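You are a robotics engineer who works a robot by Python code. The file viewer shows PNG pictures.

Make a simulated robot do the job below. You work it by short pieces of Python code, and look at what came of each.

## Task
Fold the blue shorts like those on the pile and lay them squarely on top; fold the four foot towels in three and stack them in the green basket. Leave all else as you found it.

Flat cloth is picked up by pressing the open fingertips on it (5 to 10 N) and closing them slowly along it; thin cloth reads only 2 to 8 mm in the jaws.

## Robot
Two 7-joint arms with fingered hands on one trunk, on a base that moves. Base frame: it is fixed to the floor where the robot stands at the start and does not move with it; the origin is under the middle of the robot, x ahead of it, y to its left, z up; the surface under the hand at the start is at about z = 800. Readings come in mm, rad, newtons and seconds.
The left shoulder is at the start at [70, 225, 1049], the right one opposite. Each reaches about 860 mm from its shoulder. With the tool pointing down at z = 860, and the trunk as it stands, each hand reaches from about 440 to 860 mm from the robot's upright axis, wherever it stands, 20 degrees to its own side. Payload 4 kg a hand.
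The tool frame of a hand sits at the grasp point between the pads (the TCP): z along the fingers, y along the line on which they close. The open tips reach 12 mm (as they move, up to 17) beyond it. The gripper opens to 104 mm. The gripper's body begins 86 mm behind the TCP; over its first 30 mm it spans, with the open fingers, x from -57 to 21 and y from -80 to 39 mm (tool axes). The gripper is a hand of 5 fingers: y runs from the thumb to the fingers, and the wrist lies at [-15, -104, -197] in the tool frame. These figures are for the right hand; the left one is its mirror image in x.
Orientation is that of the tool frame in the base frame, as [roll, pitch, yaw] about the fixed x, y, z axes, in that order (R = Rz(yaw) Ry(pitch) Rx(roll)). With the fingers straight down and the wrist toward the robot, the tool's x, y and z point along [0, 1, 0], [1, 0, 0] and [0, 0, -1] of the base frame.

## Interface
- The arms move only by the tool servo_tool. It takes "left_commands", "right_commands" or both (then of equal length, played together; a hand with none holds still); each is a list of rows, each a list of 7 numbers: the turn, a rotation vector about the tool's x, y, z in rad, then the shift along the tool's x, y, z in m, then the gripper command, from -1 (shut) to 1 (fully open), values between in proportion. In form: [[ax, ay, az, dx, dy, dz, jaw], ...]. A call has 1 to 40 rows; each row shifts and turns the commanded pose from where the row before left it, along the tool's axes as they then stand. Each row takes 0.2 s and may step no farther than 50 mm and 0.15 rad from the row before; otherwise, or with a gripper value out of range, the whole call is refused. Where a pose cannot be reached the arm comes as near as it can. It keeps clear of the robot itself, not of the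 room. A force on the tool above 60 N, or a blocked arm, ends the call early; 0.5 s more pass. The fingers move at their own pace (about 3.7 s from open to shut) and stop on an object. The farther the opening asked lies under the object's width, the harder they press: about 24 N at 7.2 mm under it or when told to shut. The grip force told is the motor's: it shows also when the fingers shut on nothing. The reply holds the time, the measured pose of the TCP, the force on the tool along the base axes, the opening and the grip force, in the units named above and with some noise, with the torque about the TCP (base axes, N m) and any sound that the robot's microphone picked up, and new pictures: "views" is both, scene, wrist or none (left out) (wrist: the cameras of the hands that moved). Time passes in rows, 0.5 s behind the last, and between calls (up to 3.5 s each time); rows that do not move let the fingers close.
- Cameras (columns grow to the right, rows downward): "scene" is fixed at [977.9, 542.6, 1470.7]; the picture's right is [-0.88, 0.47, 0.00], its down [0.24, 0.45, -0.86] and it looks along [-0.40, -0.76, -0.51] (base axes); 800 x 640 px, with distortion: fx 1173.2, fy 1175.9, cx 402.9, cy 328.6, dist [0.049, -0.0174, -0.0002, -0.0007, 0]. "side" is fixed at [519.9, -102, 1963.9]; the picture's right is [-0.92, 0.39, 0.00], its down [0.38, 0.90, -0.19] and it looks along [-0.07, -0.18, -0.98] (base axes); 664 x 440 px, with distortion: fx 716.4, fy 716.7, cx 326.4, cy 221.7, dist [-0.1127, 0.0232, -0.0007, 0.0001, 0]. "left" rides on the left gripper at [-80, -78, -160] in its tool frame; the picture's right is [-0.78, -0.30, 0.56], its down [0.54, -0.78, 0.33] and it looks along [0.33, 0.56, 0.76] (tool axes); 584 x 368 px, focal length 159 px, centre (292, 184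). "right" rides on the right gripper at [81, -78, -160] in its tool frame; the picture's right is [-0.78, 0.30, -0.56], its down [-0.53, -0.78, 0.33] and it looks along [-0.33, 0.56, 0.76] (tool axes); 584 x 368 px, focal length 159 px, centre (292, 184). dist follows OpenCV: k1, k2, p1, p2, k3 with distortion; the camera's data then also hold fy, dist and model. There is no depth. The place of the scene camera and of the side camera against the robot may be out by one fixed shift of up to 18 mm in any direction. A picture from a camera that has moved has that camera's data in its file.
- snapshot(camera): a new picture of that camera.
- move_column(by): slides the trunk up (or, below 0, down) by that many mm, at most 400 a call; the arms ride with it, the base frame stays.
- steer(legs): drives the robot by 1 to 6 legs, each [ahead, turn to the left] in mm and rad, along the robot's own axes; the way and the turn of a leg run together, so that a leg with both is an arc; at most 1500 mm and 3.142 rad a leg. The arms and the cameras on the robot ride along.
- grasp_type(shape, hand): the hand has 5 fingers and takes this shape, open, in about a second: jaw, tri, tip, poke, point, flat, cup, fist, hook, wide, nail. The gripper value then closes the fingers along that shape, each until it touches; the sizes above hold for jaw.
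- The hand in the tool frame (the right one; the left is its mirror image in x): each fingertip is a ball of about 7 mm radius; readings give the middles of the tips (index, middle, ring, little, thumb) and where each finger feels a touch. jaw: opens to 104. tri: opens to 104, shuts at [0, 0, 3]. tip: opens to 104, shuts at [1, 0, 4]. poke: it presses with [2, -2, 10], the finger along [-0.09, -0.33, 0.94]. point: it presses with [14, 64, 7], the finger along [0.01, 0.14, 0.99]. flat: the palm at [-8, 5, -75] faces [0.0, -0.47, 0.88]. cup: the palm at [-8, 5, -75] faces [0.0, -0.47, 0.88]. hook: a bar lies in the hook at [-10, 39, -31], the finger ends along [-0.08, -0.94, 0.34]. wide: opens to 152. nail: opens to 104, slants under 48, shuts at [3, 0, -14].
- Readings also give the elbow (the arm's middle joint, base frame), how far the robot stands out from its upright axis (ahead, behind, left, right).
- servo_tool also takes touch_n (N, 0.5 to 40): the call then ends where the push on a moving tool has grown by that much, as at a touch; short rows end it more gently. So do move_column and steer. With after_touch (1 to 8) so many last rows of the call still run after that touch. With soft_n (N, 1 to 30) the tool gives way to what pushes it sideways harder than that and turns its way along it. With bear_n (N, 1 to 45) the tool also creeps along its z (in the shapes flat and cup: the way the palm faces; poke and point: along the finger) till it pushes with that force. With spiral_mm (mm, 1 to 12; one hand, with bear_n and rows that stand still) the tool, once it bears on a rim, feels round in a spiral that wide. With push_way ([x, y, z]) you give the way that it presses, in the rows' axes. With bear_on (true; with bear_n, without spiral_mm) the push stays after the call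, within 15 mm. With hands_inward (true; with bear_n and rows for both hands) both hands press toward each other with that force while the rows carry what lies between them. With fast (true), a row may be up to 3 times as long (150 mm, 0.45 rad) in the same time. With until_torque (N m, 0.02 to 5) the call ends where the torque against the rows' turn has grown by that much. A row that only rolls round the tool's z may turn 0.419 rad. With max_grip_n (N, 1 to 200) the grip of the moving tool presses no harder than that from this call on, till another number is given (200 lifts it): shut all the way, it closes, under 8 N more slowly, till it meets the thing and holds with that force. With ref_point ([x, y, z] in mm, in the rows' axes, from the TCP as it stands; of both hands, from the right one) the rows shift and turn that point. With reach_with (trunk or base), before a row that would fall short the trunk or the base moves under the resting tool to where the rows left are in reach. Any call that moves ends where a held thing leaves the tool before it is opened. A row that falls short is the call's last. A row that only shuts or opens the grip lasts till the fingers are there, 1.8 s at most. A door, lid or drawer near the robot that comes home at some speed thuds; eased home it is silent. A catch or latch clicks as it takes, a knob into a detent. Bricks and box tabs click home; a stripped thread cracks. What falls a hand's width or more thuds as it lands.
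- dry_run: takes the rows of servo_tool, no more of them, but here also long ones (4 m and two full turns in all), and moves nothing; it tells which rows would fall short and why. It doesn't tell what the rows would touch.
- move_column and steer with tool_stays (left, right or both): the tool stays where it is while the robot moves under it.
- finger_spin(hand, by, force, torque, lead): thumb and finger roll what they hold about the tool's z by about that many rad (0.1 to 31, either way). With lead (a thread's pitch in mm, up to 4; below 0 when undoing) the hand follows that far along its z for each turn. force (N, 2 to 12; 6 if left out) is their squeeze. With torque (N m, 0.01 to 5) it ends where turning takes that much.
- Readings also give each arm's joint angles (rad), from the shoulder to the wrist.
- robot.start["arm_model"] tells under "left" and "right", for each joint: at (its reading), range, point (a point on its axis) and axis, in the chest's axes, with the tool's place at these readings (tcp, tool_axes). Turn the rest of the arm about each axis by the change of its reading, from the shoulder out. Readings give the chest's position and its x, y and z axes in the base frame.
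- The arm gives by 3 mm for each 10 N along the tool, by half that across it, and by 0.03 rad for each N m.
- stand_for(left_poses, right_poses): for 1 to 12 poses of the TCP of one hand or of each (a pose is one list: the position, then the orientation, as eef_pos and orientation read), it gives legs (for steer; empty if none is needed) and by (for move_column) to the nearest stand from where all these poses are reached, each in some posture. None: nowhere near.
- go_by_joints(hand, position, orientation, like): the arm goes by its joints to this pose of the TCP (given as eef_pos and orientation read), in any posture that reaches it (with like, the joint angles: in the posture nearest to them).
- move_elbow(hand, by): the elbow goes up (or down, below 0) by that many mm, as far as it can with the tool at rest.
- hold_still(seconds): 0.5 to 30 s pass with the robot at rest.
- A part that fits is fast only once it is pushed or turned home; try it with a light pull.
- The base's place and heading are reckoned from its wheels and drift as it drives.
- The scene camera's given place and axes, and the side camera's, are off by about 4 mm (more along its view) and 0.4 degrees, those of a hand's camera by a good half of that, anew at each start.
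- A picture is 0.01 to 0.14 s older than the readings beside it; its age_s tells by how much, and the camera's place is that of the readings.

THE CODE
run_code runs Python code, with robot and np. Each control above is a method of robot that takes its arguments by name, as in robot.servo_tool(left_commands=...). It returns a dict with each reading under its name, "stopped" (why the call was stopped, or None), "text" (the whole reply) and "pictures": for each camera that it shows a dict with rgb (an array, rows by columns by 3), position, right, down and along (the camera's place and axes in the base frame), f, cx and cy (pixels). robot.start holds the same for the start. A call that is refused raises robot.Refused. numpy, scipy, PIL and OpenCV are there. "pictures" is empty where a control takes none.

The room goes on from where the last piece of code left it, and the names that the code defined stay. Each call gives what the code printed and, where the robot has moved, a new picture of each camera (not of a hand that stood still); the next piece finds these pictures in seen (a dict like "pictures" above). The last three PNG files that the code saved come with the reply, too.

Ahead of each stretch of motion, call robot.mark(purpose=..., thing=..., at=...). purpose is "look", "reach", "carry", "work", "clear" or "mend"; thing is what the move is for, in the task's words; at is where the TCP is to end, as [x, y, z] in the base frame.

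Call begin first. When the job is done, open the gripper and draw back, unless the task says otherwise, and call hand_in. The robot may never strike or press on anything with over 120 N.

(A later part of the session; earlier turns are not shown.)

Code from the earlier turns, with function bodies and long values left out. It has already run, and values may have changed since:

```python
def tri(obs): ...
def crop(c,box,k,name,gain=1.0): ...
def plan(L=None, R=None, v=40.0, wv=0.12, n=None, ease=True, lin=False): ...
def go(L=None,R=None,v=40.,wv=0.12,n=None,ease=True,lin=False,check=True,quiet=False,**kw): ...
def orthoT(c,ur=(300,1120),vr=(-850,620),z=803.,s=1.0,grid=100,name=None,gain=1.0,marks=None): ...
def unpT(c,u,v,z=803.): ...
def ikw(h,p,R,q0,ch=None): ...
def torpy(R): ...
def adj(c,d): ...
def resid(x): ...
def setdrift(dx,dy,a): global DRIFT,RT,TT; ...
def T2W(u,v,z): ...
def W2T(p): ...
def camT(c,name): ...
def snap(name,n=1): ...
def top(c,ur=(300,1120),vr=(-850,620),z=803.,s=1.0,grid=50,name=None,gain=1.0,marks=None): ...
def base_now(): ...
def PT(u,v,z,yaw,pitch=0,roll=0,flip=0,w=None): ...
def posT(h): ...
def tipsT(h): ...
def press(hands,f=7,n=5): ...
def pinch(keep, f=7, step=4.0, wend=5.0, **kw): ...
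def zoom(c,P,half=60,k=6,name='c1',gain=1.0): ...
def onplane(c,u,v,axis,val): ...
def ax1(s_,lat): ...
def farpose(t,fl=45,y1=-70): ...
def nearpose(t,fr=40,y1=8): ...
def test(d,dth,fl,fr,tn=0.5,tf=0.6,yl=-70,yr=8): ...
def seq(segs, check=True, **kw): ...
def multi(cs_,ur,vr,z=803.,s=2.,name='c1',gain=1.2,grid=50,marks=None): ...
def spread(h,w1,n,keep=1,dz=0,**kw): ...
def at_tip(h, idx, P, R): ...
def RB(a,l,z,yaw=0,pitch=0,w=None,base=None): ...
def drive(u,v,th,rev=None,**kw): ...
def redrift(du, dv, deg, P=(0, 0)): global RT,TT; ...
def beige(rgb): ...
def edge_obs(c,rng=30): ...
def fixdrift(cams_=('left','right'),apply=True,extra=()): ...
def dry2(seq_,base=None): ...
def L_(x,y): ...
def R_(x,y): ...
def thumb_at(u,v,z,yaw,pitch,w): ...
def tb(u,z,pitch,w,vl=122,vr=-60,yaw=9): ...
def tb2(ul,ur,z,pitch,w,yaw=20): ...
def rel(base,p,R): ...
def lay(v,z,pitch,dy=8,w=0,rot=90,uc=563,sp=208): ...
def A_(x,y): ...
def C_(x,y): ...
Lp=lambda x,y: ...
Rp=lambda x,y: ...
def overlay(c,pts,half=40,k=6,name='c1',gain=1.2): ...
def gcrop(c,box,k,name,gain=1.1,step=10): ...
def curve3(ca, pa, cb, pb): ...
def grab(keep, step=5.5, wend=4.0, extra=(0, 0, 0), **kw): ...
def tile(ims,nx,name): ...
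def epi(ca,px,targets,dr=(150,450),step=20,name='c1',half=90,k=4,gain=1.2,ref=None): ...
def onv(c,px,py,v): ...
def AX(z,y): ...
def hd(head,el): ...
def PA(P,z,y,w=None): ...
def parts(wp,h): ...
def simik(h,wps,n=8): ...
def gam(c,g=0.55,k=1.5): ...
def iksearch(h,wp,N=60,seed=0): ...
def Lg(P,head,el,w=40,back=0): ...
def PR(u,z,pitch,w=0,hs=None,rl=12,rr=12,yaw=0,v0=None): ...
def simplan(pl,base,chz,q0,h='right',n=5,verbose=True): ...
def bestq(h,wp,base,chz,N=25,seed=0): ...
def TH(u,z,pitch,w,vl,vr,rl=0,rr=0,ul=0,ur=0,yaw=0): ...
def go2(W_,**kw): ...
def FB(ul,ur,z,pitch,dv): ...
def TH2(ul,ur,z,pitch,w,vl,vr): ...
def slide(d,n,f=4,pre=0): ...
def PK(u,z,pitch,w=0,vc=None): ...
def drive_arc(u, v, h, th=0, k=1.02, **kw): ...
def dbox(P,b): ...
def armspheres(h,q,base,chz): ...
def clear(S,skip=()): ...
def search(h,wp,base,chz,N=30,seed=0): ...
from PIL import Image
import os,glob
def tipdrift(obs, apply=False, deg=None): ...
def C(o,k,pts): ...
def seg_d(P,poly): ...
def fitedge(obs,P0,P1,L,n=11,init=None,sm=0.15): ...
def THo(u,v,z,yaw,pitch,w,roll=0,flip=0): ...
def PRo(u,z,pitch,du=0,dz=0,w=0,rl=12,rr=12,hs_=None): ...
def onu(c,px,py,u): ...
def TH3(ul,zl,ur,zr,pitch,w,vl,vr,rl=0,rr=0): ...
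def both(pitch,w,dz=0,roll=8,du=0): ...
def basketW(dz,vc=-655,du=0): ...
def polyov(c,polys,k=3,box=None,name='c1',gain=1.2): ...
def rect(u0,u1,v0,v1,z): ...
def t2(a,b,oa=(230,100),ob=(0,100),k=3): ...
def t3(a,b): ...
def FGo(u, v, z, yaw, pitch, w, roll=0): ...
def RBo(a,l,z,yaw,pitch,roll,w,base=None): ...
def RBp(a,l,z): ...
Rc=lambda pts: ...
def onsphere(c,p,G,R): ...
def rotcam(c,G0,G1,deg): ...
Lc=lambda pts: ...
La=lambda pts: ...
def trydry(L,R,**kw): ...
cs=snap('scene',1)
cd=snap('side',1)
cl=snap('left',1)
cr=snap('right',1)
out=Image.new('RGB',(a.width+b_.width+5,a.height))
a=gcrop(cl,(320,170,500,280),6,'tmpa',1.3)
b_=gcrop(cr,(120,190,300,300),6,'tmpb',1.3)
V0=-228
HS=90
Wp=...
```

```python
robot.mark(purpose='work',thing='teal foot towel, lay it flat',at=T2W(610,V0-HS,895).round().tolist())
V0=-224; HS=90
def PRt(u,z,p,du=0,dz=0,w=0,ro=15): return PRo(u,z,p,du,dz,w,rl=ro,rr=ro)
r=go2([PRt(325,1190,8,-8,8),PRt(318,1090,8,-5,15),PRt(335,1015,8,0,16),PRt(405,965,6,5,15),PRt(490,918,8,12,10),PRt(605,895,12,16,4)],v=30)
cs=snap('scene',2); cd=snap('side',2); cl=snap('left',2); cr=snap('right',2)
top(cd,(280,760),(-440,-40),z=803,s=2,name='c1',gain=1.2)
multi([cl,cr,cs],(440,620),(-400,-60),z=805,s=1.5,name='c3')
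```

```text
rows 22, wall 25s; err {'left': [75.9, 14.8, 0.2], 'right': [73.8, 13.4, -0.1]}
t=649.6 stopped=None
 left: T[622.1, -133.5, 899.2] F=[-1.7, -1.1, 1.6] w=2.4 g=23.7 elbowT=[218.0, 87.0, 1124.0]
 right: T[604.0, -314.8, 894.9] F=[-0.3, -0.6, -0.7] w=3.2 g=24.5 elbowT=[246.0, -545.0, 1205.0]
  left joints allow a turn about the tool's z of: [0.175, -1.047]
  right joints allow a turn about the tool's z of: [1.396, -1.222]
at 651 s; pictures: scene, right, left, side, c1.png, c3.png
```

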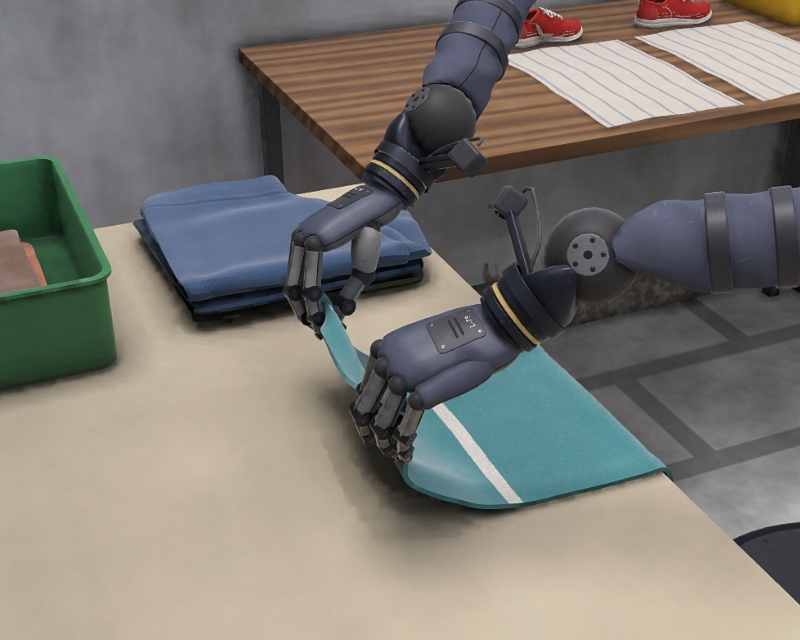

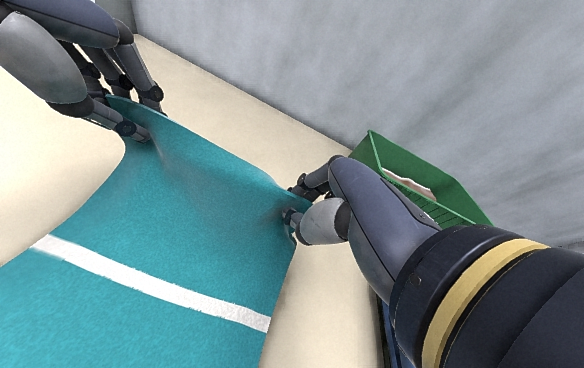

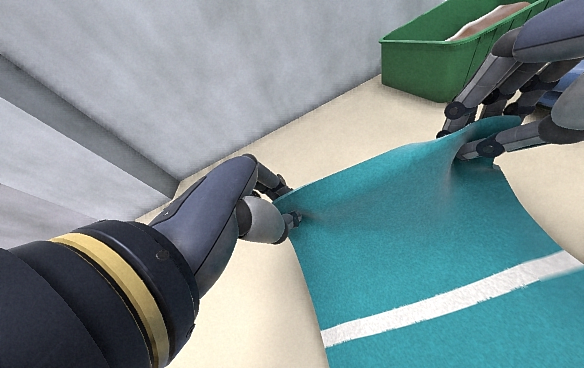

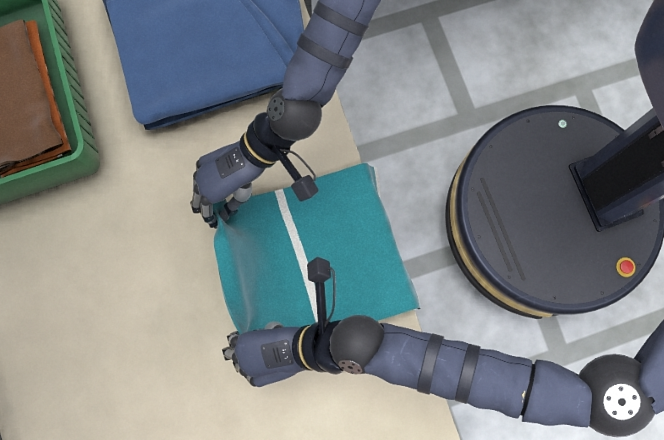

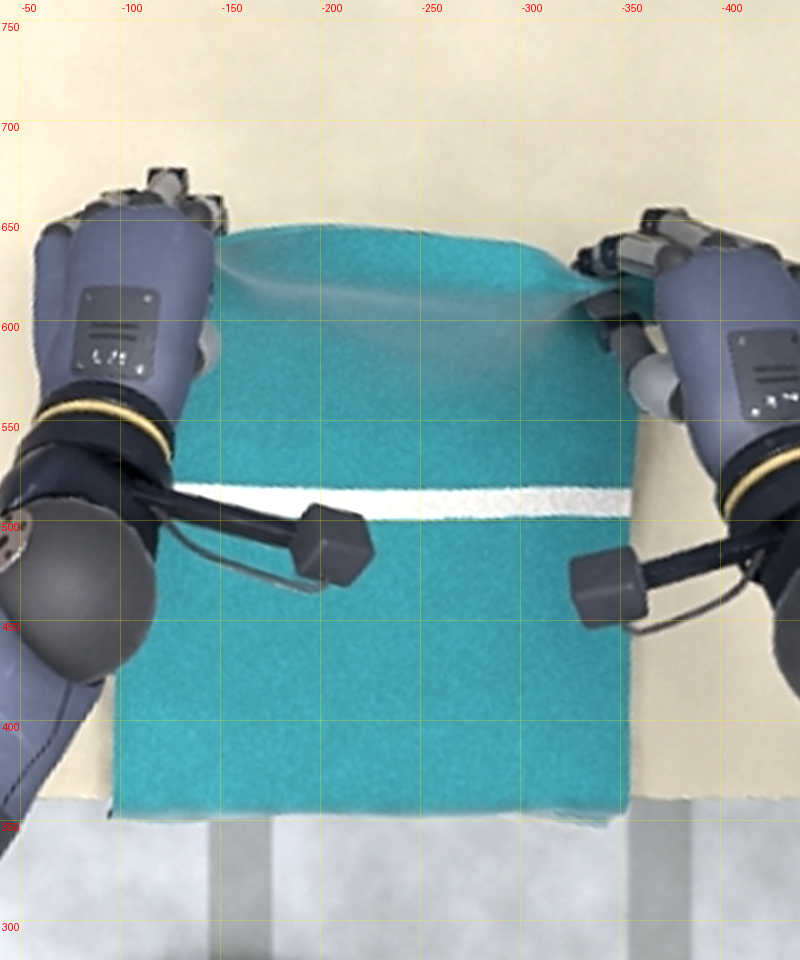

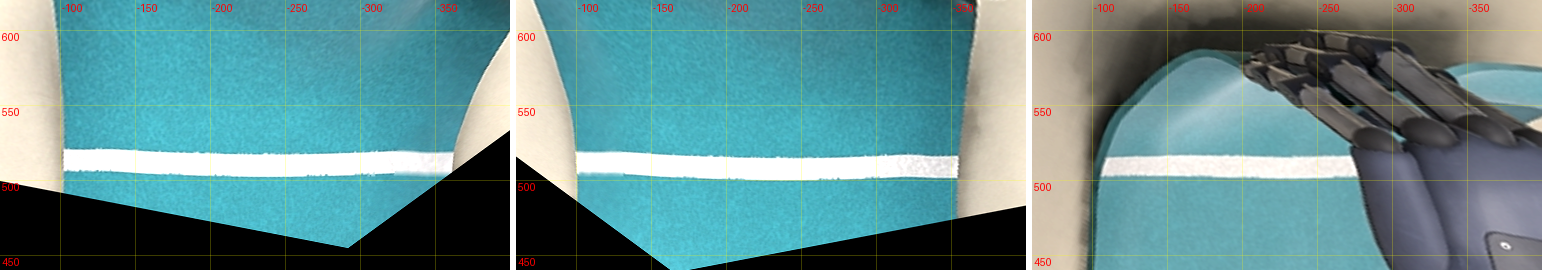

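```python
robot.mark(purpose='work',thing='teal foot towel, first fold',at=T2W(532,V0-HS,824).round().tolist())
def PLR(ul,zl,ur,zr,p,ro=15,w=0,dl=0,dr=0): return (PT(ul,V0+HS+dl,zl,0,p,-ro,w=w),PT(ur,V0-HS+dr,zr,0,p,ro,w=w))
r=go2([PLR(639,899,623,895,12),PLR(642,886,632,871,14)],n=4)
r=go2([PLR(616,887,612,870,24),PLR(578,880,581,865,34),PLR(541,857,552,848,43),PLR(516,825,532,825,48)],v=20)
cs=snap('scene',2); cd=snap('side',2); cl=snap('left',2); cr=snap('right',2)
top(cd,(300,640),(-400,-60),z=808,s=2.4,name='c3',gain=1.2)
crop(cs,(300,280,700,560),2.6,'c2',1.2)
```

```text
rows 4, wall 6s; err {'left': [74.1, 14.2, 0.2], 'right': [75.8, 14.0, 0.3]}
t=652.2 stopped=None
 left: T[641.3, -134.0, 886.2] F=[-3.2, 0.8, 2.3] w=2.4 g=23.9 elbowT=[223.0, 62.0, 1116.0]
 right: T[633.0, -314.3, 871.3] F=[-1.0, -0.9, -0.1] w=3.2 g=24.1 elbowT=[248.0, -523.0, 1168.0]
  left joints allow a turn about the tool's z of: [0.0, -0.873]
  right joints allow a turn about the tool's z of: [1.047, -0.873]
rows 10, wall 15s; err {'left': [74.9, 14.7, -0.9], 'right': [74.3, 14.7, 0.4]}
t=654.9 stopped=None
 left: T[516.1, -133.5, 824.1] F=[-2.7, -1.3, 4.4] w=2.4 g=24.4 elbowT=[73.0, 120.0, 952.0]
 right: T[531.5, -313.5, 825.4] F=[-0.3, -0.9, -1.3] w=3.2 g=24.4 elbowT=[166.0, -597.0, 1030.0]
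  left joints allow a turn about the tool's z of: [2.094, -1.92]
  right joints allow a turn about the tool's z of: [2.967, -2.094]
at 655 s; pictures: scene, right, left, side, c3.png, c2.png
```

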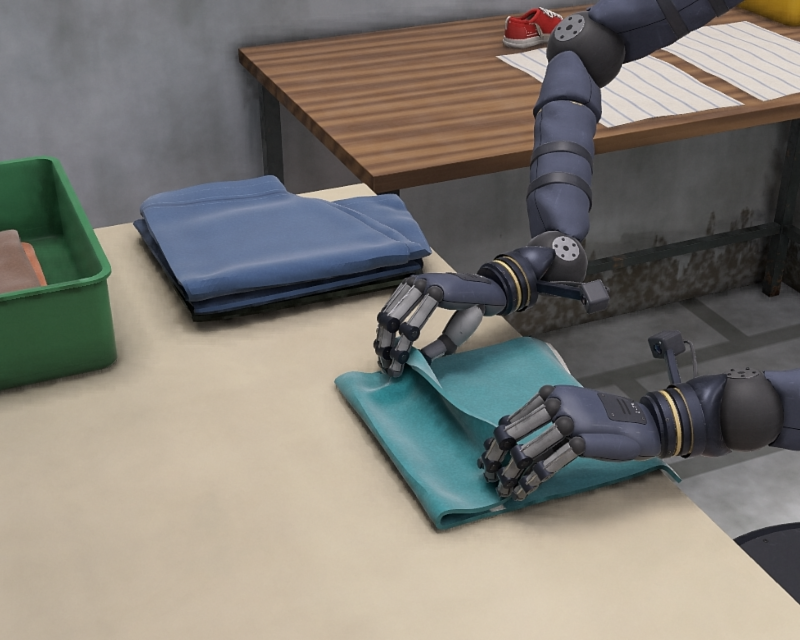

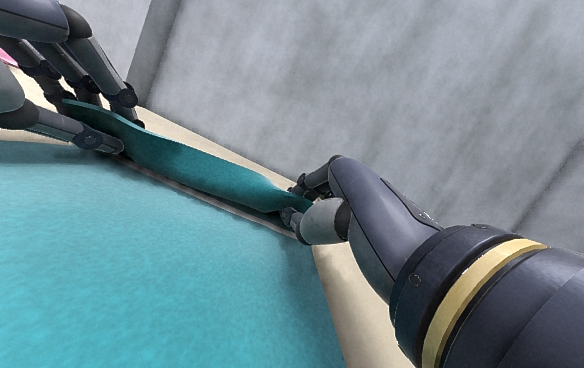

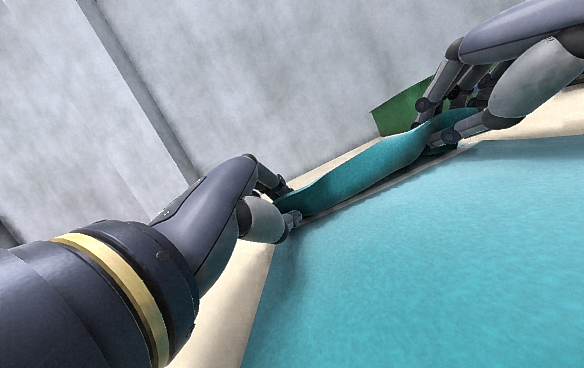

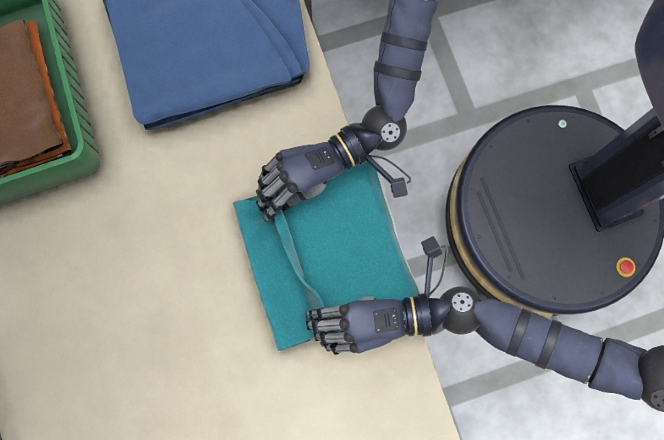

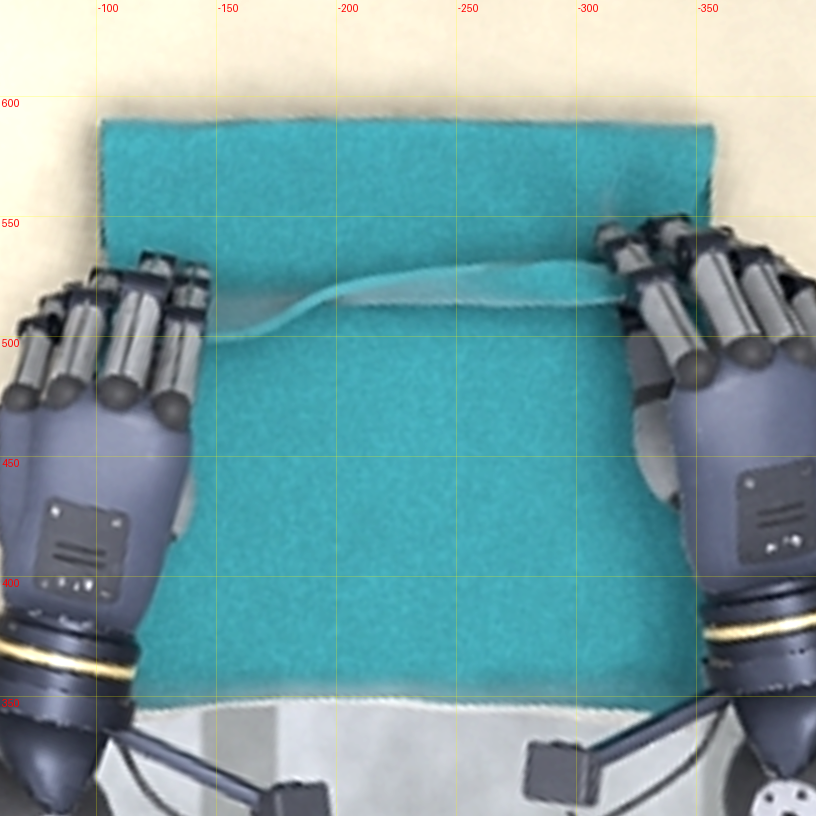

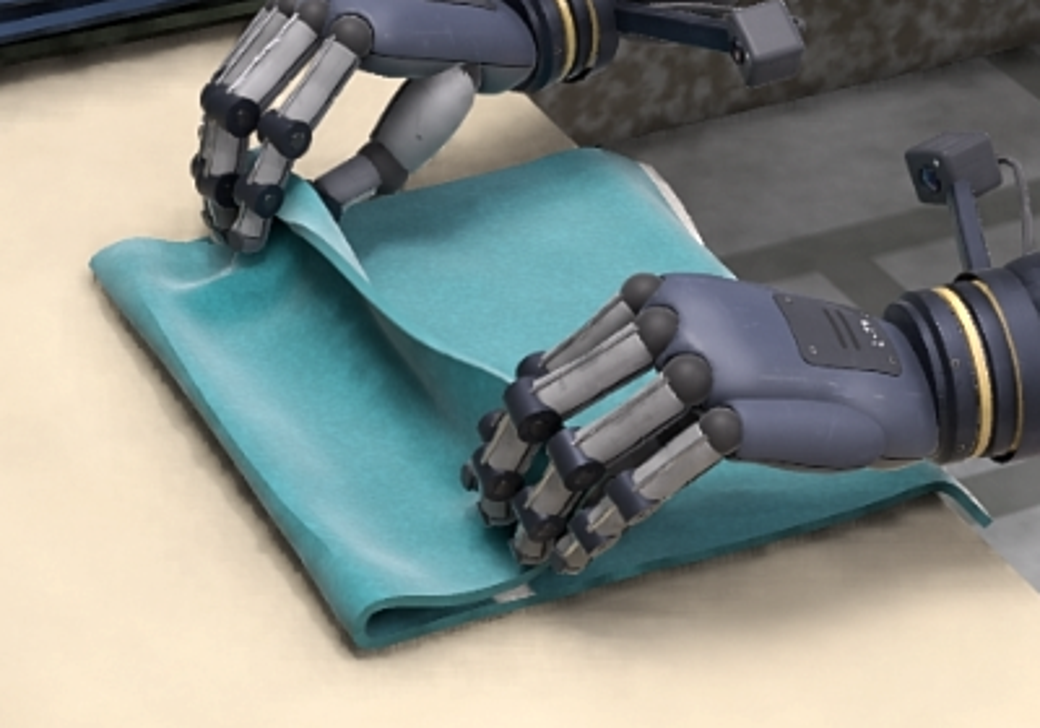

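```python
tl,tr=tipsT('left')[4],tipsT('right')[4]; print(tl,tr)
robot.mark(purpose='clear',thing='teal foot towel, first fold',at=T2W(480,-314,840).round().tolist())
vl,vr=tl[1],tr[1]
r=seq([(*TH3(tl[0]-2,817,tr[0]-2,817,48,22,vl,vr,13,13),5),(*TH3(tl[0]-32,817,tr[0]-36,817,50,34,vl,vr,10,10),3),(*TH3(450,818,450,818,52,38,vl+2,vr-5,8,8),3)])
cs=snap('scene',2); cd=snap('side',2)
top(cd,(300,640),(-400,-60),z=808,s=2.4,name='c3',gain=1.2)
```

```text
[ 516.2 -131.   821.7] [ 531.8 -313.3  827.8]
wall 15s
t=657.9 stopped=None
 left: T[464.0, -127.9, 841.0] F=[-3.0, 0.0, 1.5] w=37.6 g=0.0 elbowT=[39.0, 135.0, 940.0]
 right: T[464.2, -318.6, 839.8] F=[-2.1, -1.0, -0.9] w=37.2 g=0.0 elbowT=[146.0, -616.0, 1021.0]
  left joints allow a turn about the tool's z of: [5.411, -1.571]
  right joints allow a turn about the tool's z of: [2.618, -5.411]
at 658 s; pictures: scene, right, left, side, c3.png
```

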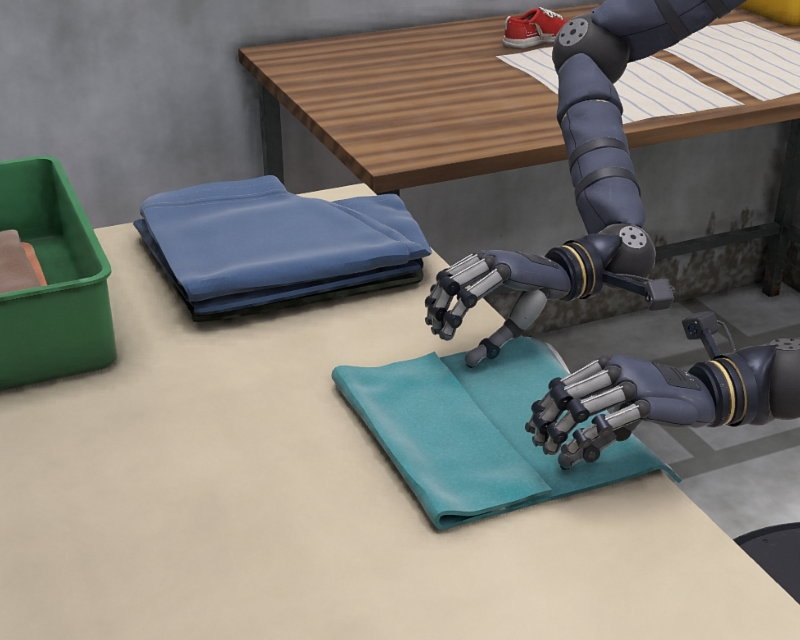

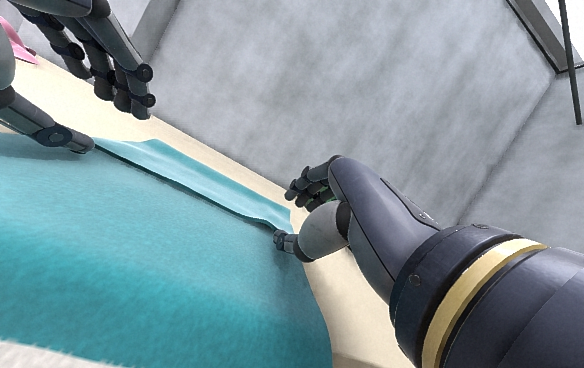

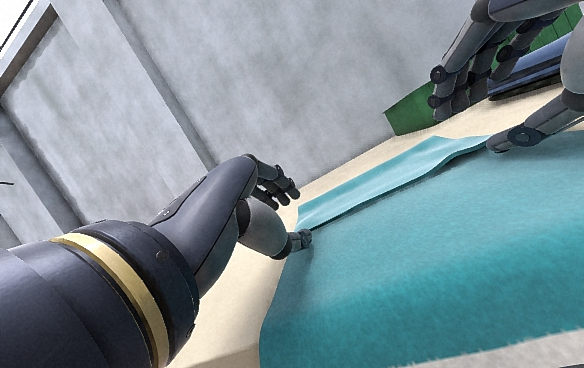

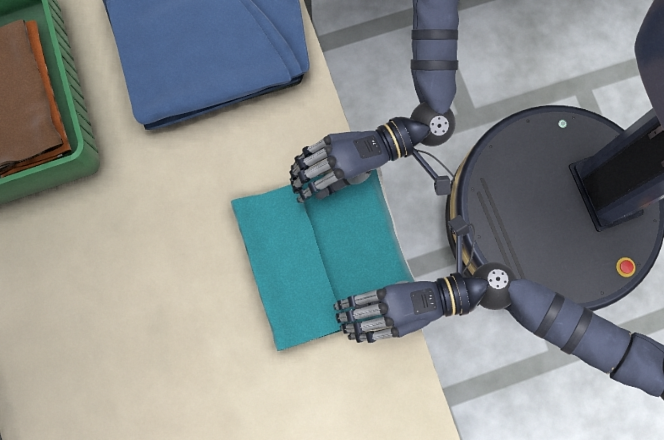

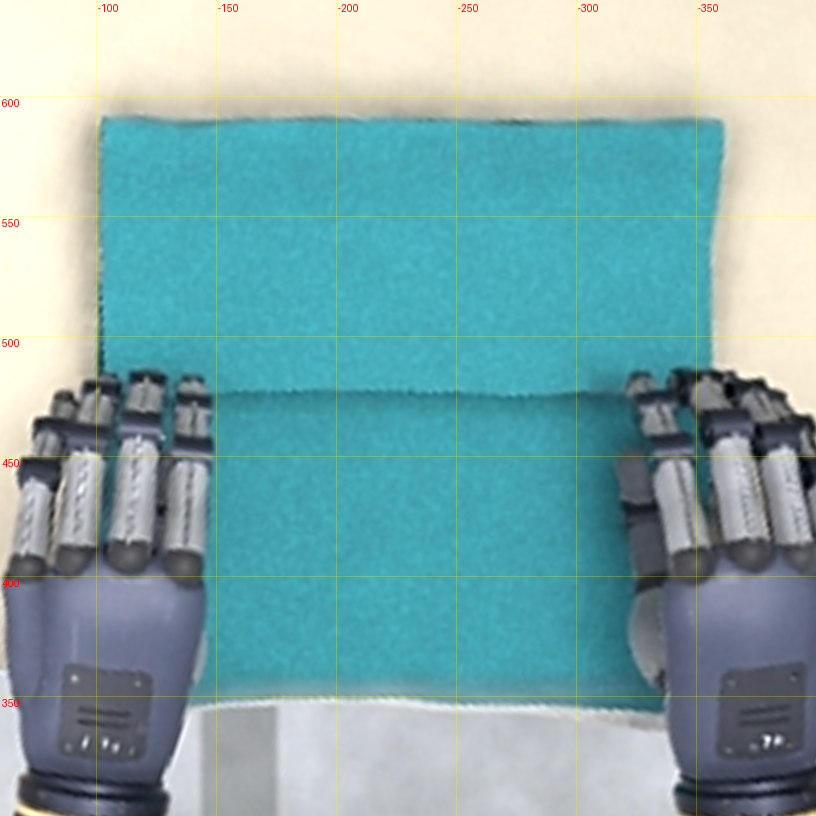

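```python
robot.mark(purpose='reach',thing='teal foot towel, near end',at=T2W(351,-333,797).round().tolist())
r=seq([(*TH(380,824,62,44,-122,-326,5,5),3),(*TH(315,807,78,48,-118,-333),3),(*TH(314,768,85,50,-118,-333),2)])
cs=snap('scene',2); cd=snap('side',2); cl=snap('left',2); cr=snap('right',2)
top(cd,(290,640),(-410,-60),z=808,s=2.4,name='c3',gain=1.2)
a=gcrop(cr,(0,70,120,150),6,'tmpa',1.5); b_=gcrop(cl,(464,70,584,150),6,'tmpb',1.5); c_=gcrop(cl,(260,180,380,260),6,'tmpa',1.5); d_=gcrop(cr,(200,180,320,260),6,'tmpb',1.5); os.remove('/tmp/tmpa.png'); os.remove('/tmp/tmpb.png'); tile([a,b_,c_,d_],2,'c1')
```

```text
wall 5s
t=660.0 stopped=None
 left: T[313.3, -117.8, 800.3] F=[-3.8, -2.0, 3.4] w=48.8 g=0.1 elbowT=[-31.0, 101.0, 904.0]
 right: T[313.8, -333.4, 800.2] F=[-2.4, 0.2, -2.5] w=48.8 g=0.1 elbowT=[54.0, -567.0, 927.0]
  left joints allow a turn about the tool's z of: [1.571, -0.873]
  right joints allow a turn about the tool's z of: [0.873, -4.363]
at 660 s; pictures: scene, right, left, side, c3.png, c1.png
```

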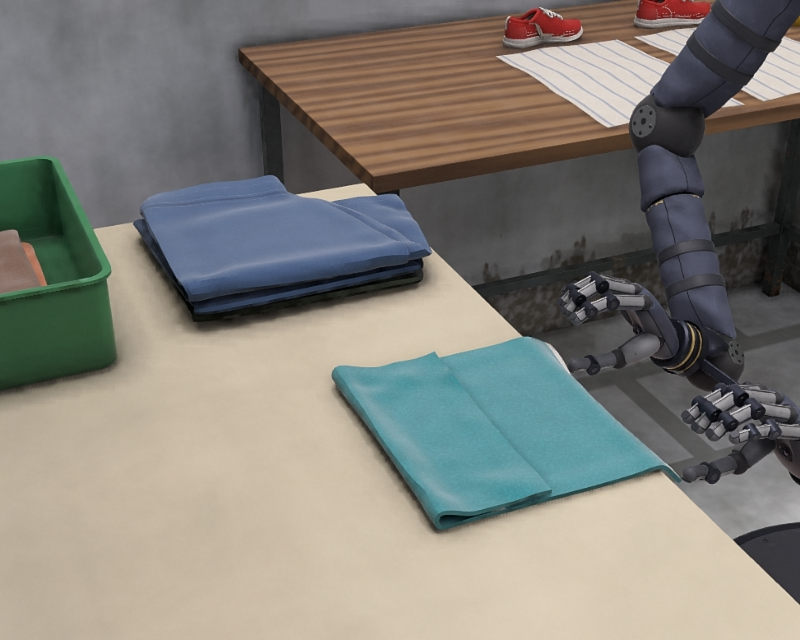

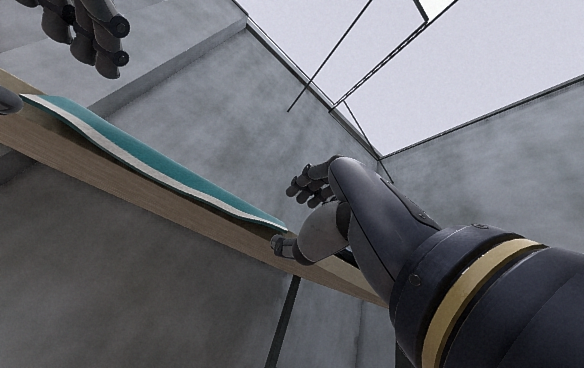

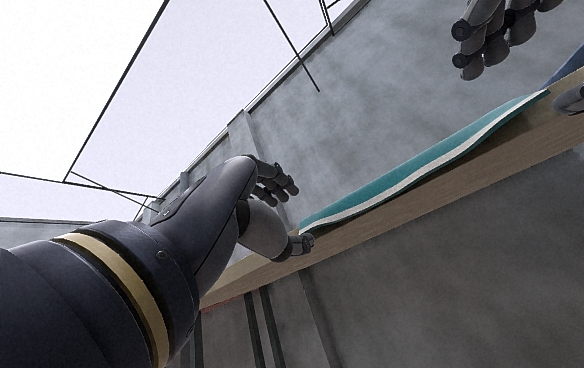

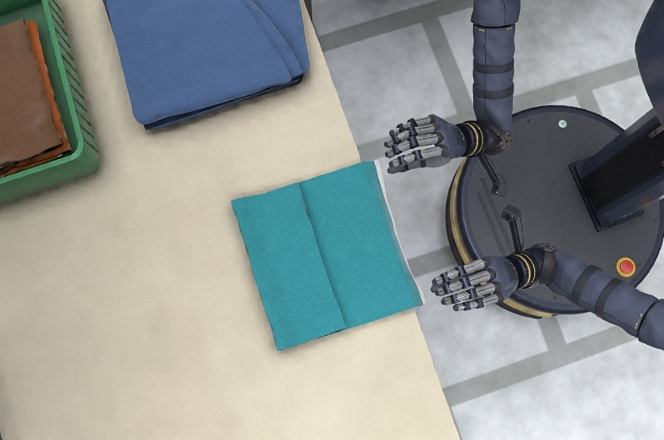

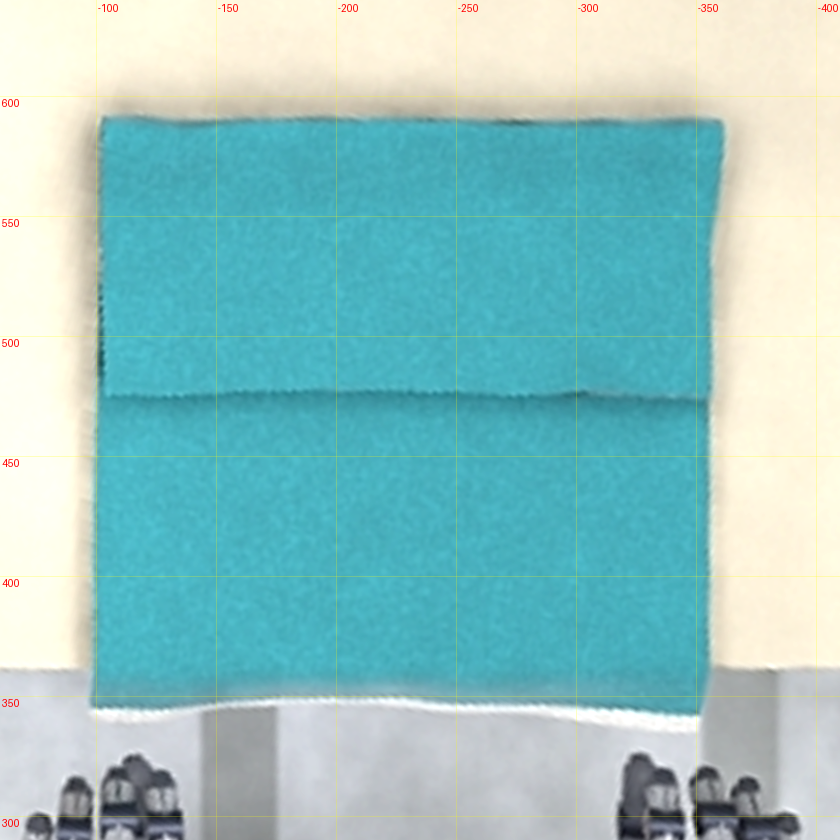

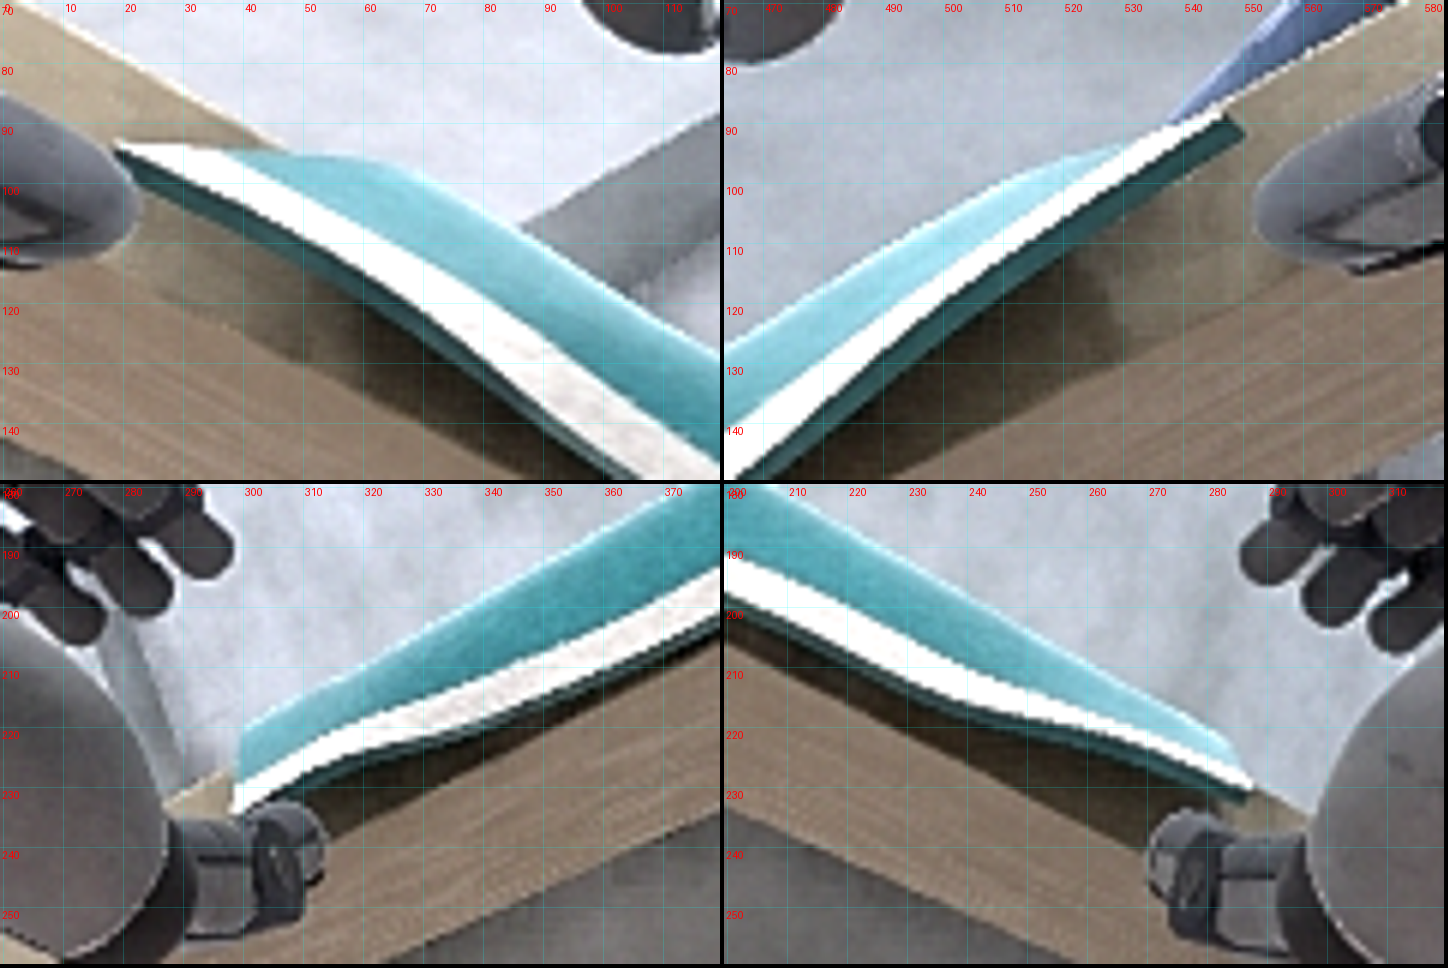

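```python
print(t3((297.5,234),(18.5,94)),t3((547,89),(287,230)))
print([onu(cr,*p,361.5).tolist() for p in ((20,79.5),(295,233))],[onu(cl,*p,361.5).tolist() for p in ((560,78),(290,230.5))])
r=seq([(*TH3(330,766,330,768,85,50,-119,-333),2),(*TH3(350,766,350,769,85,50,-119,-333),3)])
r=grab({'left':0,'right':0},extra={'left':(0,0,5),'right':(0,0,3)})
cs=snap('scene',2); cd=snap('side',2); cl=snap('left',2); cr=snap('right',2)
top(cd,(290,640),(-410,-60),z=808,s=2.4,name='c3',gain=1.2)
```

```text
([334.7, -101.7, 780.1], 1.9) ([332.5, -352.1, 787.2], 1.0)
[[361.5, -70.7, 796.0], [361.5, -381.7, 796.1]] [[361.5, -387.9, 799.1], [361.5, -77.7, 798.4]]
wall 2s
t=661.4 stopped=None
 left: T[350.5, -119.4, 797.9] F=[-5.4, 0.8, 3.2] w=48.8 g=0.1 elbowT=[-9.0, 84.0, 903.0]
 right: T[349.5, -333.8, 800.6] F=[-3.3, 0.6, -2.5] w=48.8 g=0.2 elbowT=[67.0, -559.0, 930.0]
  left joints allow a turn about the tool's z of: [1.571, -0.873]
  right joints allow a turn about the tool's z of: [0.873, -4.538]
t=666.1 stopped=None
 left: T[349.3, -118.4, 802.6] F=[-4.4, 0.3, 3.4] w=0.0 g=24.0 elbowT=[-10.0, 89.0, 904.0]
 right: T[349.5, -333.2, 804.4] F=[-2.9, -0.1, 0.5] w=0.0 g=24.1 elbowT=[68.0, -560.0, 931.0]
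  left_mean force: [-4.45, 0.28, 3.53]
  right_mean force: [-2.88, -0.06, 0.53]
  left joints allow a turn about the tool's z of: [1.571, -0.873]
  right joints allow a turn about the tool's z of: [0.873, -4.538]
wall 24
at 666 s; pictures: scene, right, left, side, c3.png
```

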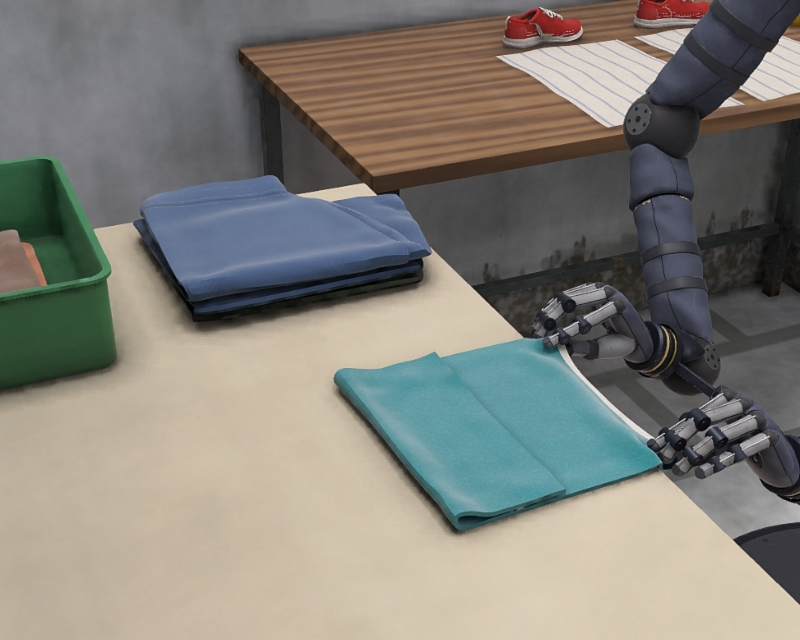

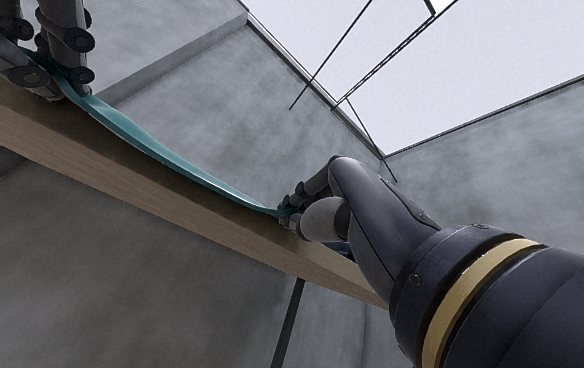

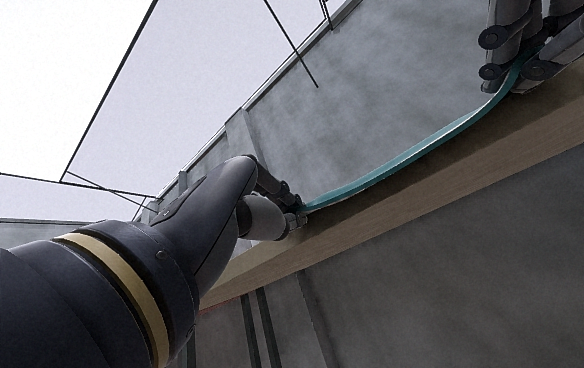

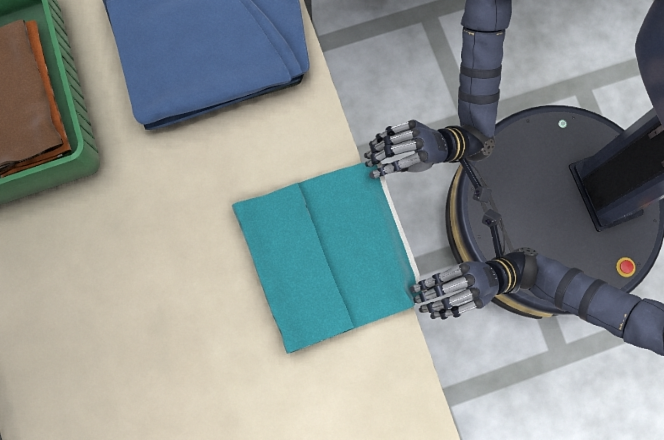

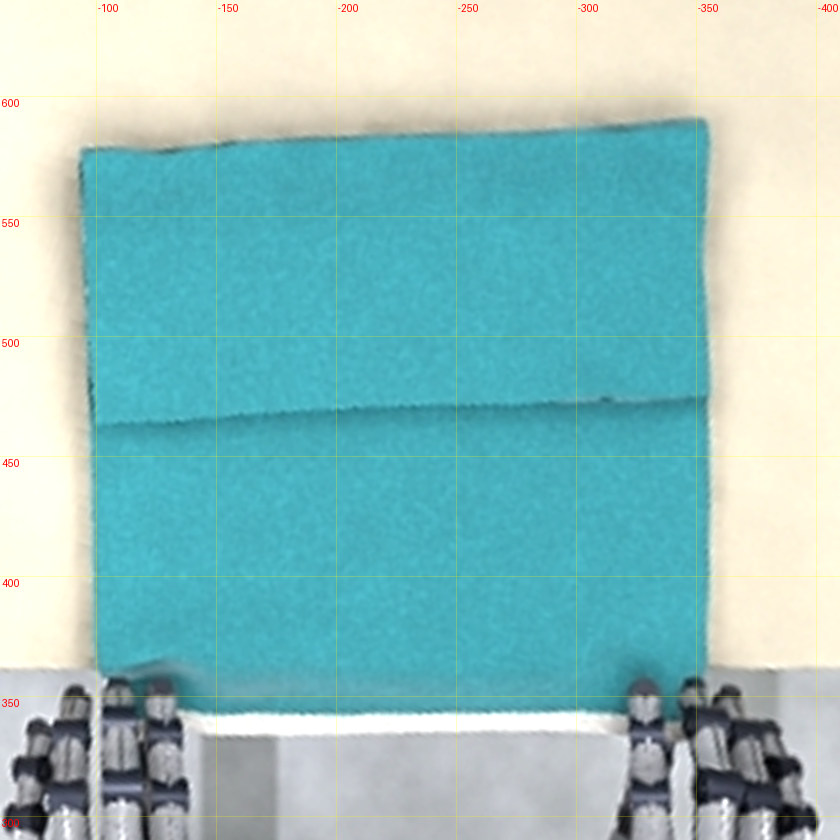

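```python
robot.mark(purpose='work',thing='teal foot towel, second fold',at=T2W(560,-330,831).round().tolist())
W_=[]
for (u,z,p),k in zip([(357,843,68),(400,890,45),(457,903,20),(517,878,-2),(543,851,-12),(551,831,-16)],[0.1,0.3,0.55,0.85,0.97,1]):
    W_.append((PT(u-4*k,-119+6*k,z,2.5*k,p,-10*min(1,2*k),w=0),PT(u+10*k,-333+3*k,z,2.5*k,p,10*min(1,2*k),w=0)))
r=go2(W_,v=22,wv=0.11)
cs=snap('scene',2); cd=snap('side',2); cl=snap('left',2); cr=snap('right',2)
multi([cd,cl,cr],(400,640),(-390,-70),z=815,s=1.6,name='c3')
print(tipsT('left'),tipsT('right'))
```

```text
rows 19, wall 29s; err {'left': [76.0, 13.8, 0.0], 'right': [75.5, 13.3, -2.1]}
t=670.4 stopped=None
 left: T[548.2, -113.4, 831.0] F=[-1.0, -3.0, 0.8] w=0.0 g=24.3 elbowT=[207.0, 40.0, 1066.0]
 right: T[561.7, -331.0, 828.9] F=[-0.8, 0.8, -1.2] w=0.0 g=23.9 elbowT=[237.0, -500.0, 1104.0]
  left joints allow a turn about the tool's z of: [0.698, -0.698]
  right joints allow a turn about the tool's z of: [0.524, -0.524]
[[ 553.9 -121.2  825.7]
 [ 551.1 -104.8  824. ]
 [ 544.8  -86.   825.5]
 [ 548.6  -69.4  834.8]
 [ 543.1 -115.3  829.5]] [[ 566.4 -321.9  824.1]
 [ 562.3 -343.5  821.9]
 [ 560.4 -358.1  823.4]
 [ 566.8 -374.5  833.6]
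 [ 556.9 -330.5  827.1]]
at 670 s; pictures: scene, right, left, side, c3.png
```

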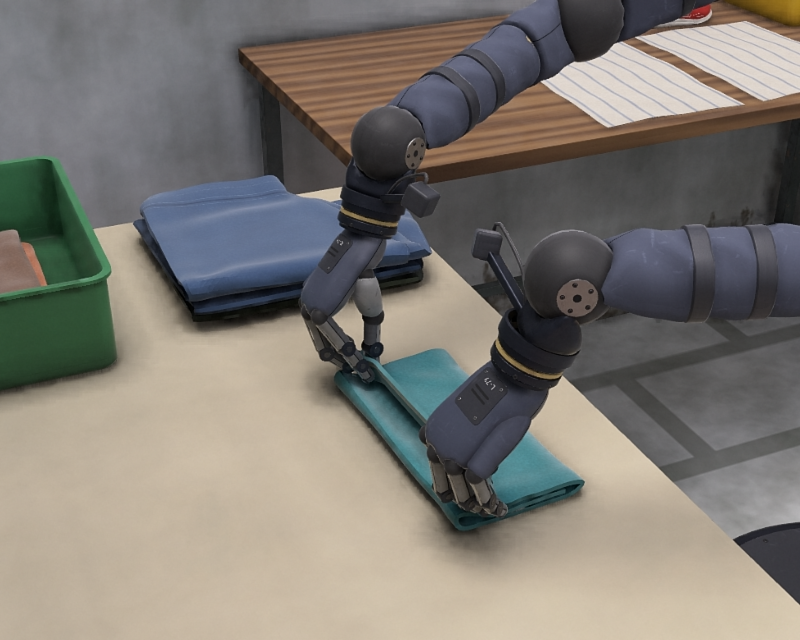

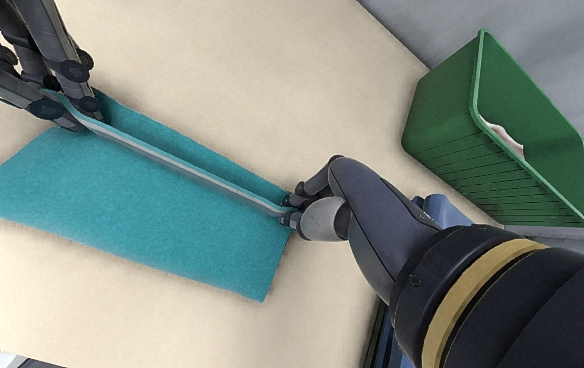

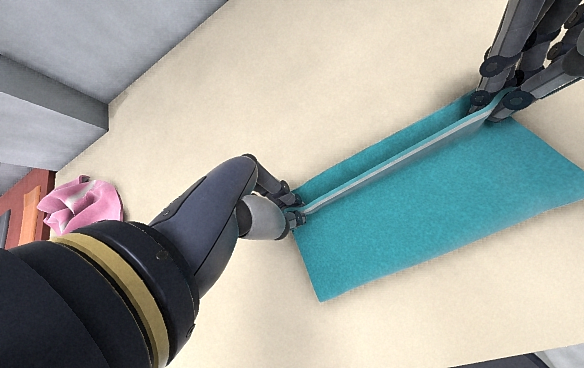

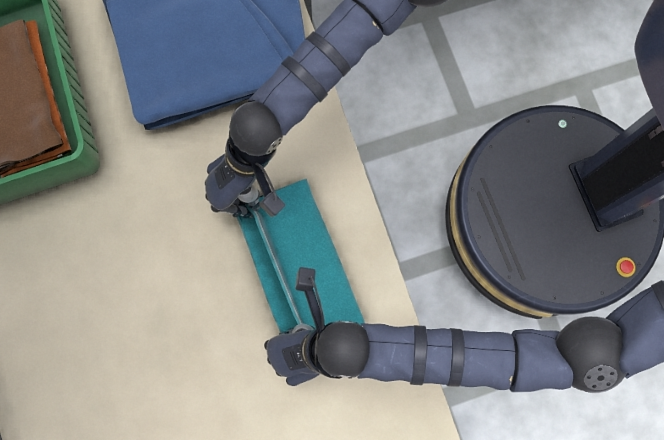

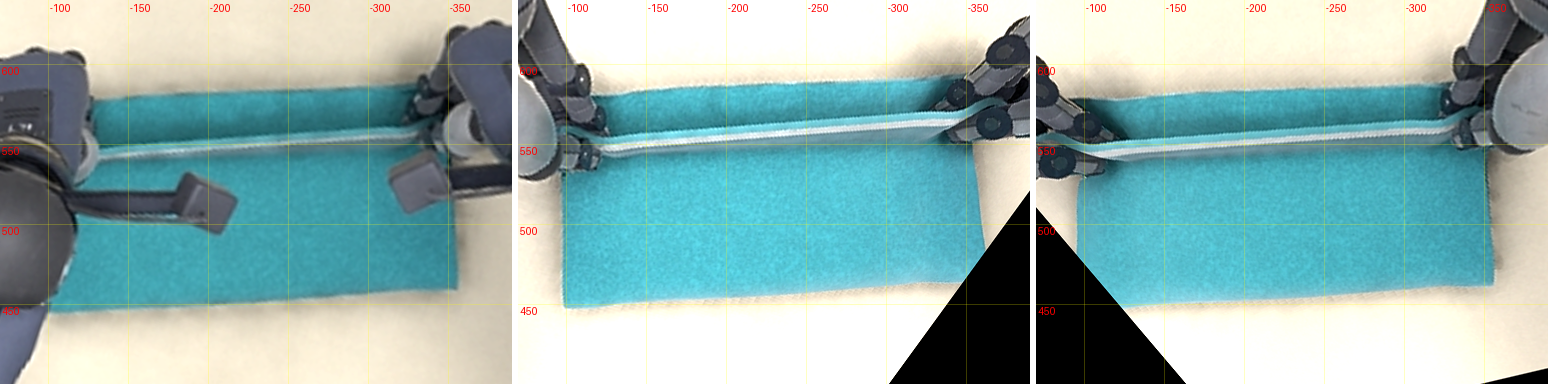

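```python
tl,tr=tipsT('left')[4],tipsT('right')[4]
def both(pitch,w,z,roll=8,yaw=2.5):
    return (THo(tl[0],tl[1],z,yaw,pitch,w,-roll),THo(tr[0],tr[1],z,yaw,pitch,w,roll))
r=seq([(*both(-3,16,834,5),4),(*both(8,40,833,3),5),(*both(6,52,826,3),3)])
print(tipsT('left'),tipsT('right'))
cs=snap('scene',2); cd=snap('side',2); cl=snap('left',2); cr=snap('right',2)
multi([cd,cl,cr],(400,640),(-390,-70),z=815,s=1.6,name='c3')
```

```text
wall 14s
t=673.2 stopped=None
 left: T[575.2, -113.8, 831.7] F=[-3.1, 0.7, 1.4] w=50.0 g=0.0 elbowT=[184.0, 66.0, 1036.0]
 right: T[589.1, -329.0, 831.9] F=[-0.1, -1.0, -0.4] w=50.4 g=0.0 elbowT=[225.0, -540.0, 1094.0]
  left joints allow a turn about the tool's z of: [1.047, -1.047]
  right joints allow a turn about the tool's z of: [1.047, -0.349]
[[ 607.8 -118.1  831.8]
 [ 607.5 -101.7  830.7]
 [ 607.1  -84.2  832.7]
 [ 607.1  -68.   844.7]
 [ 541.9 -114.6  825.8]] [[ 621.6 -320.7  830.8]
 [ 622.4 -338.9  830.5]
 [ 623.5 -355.8  833.5]
 [ 624.5 -370.3  846.3]
 [ 556.5 -330.3  825.7]]
at 673 s; pictures: scene, right, left, side, c3.png
```

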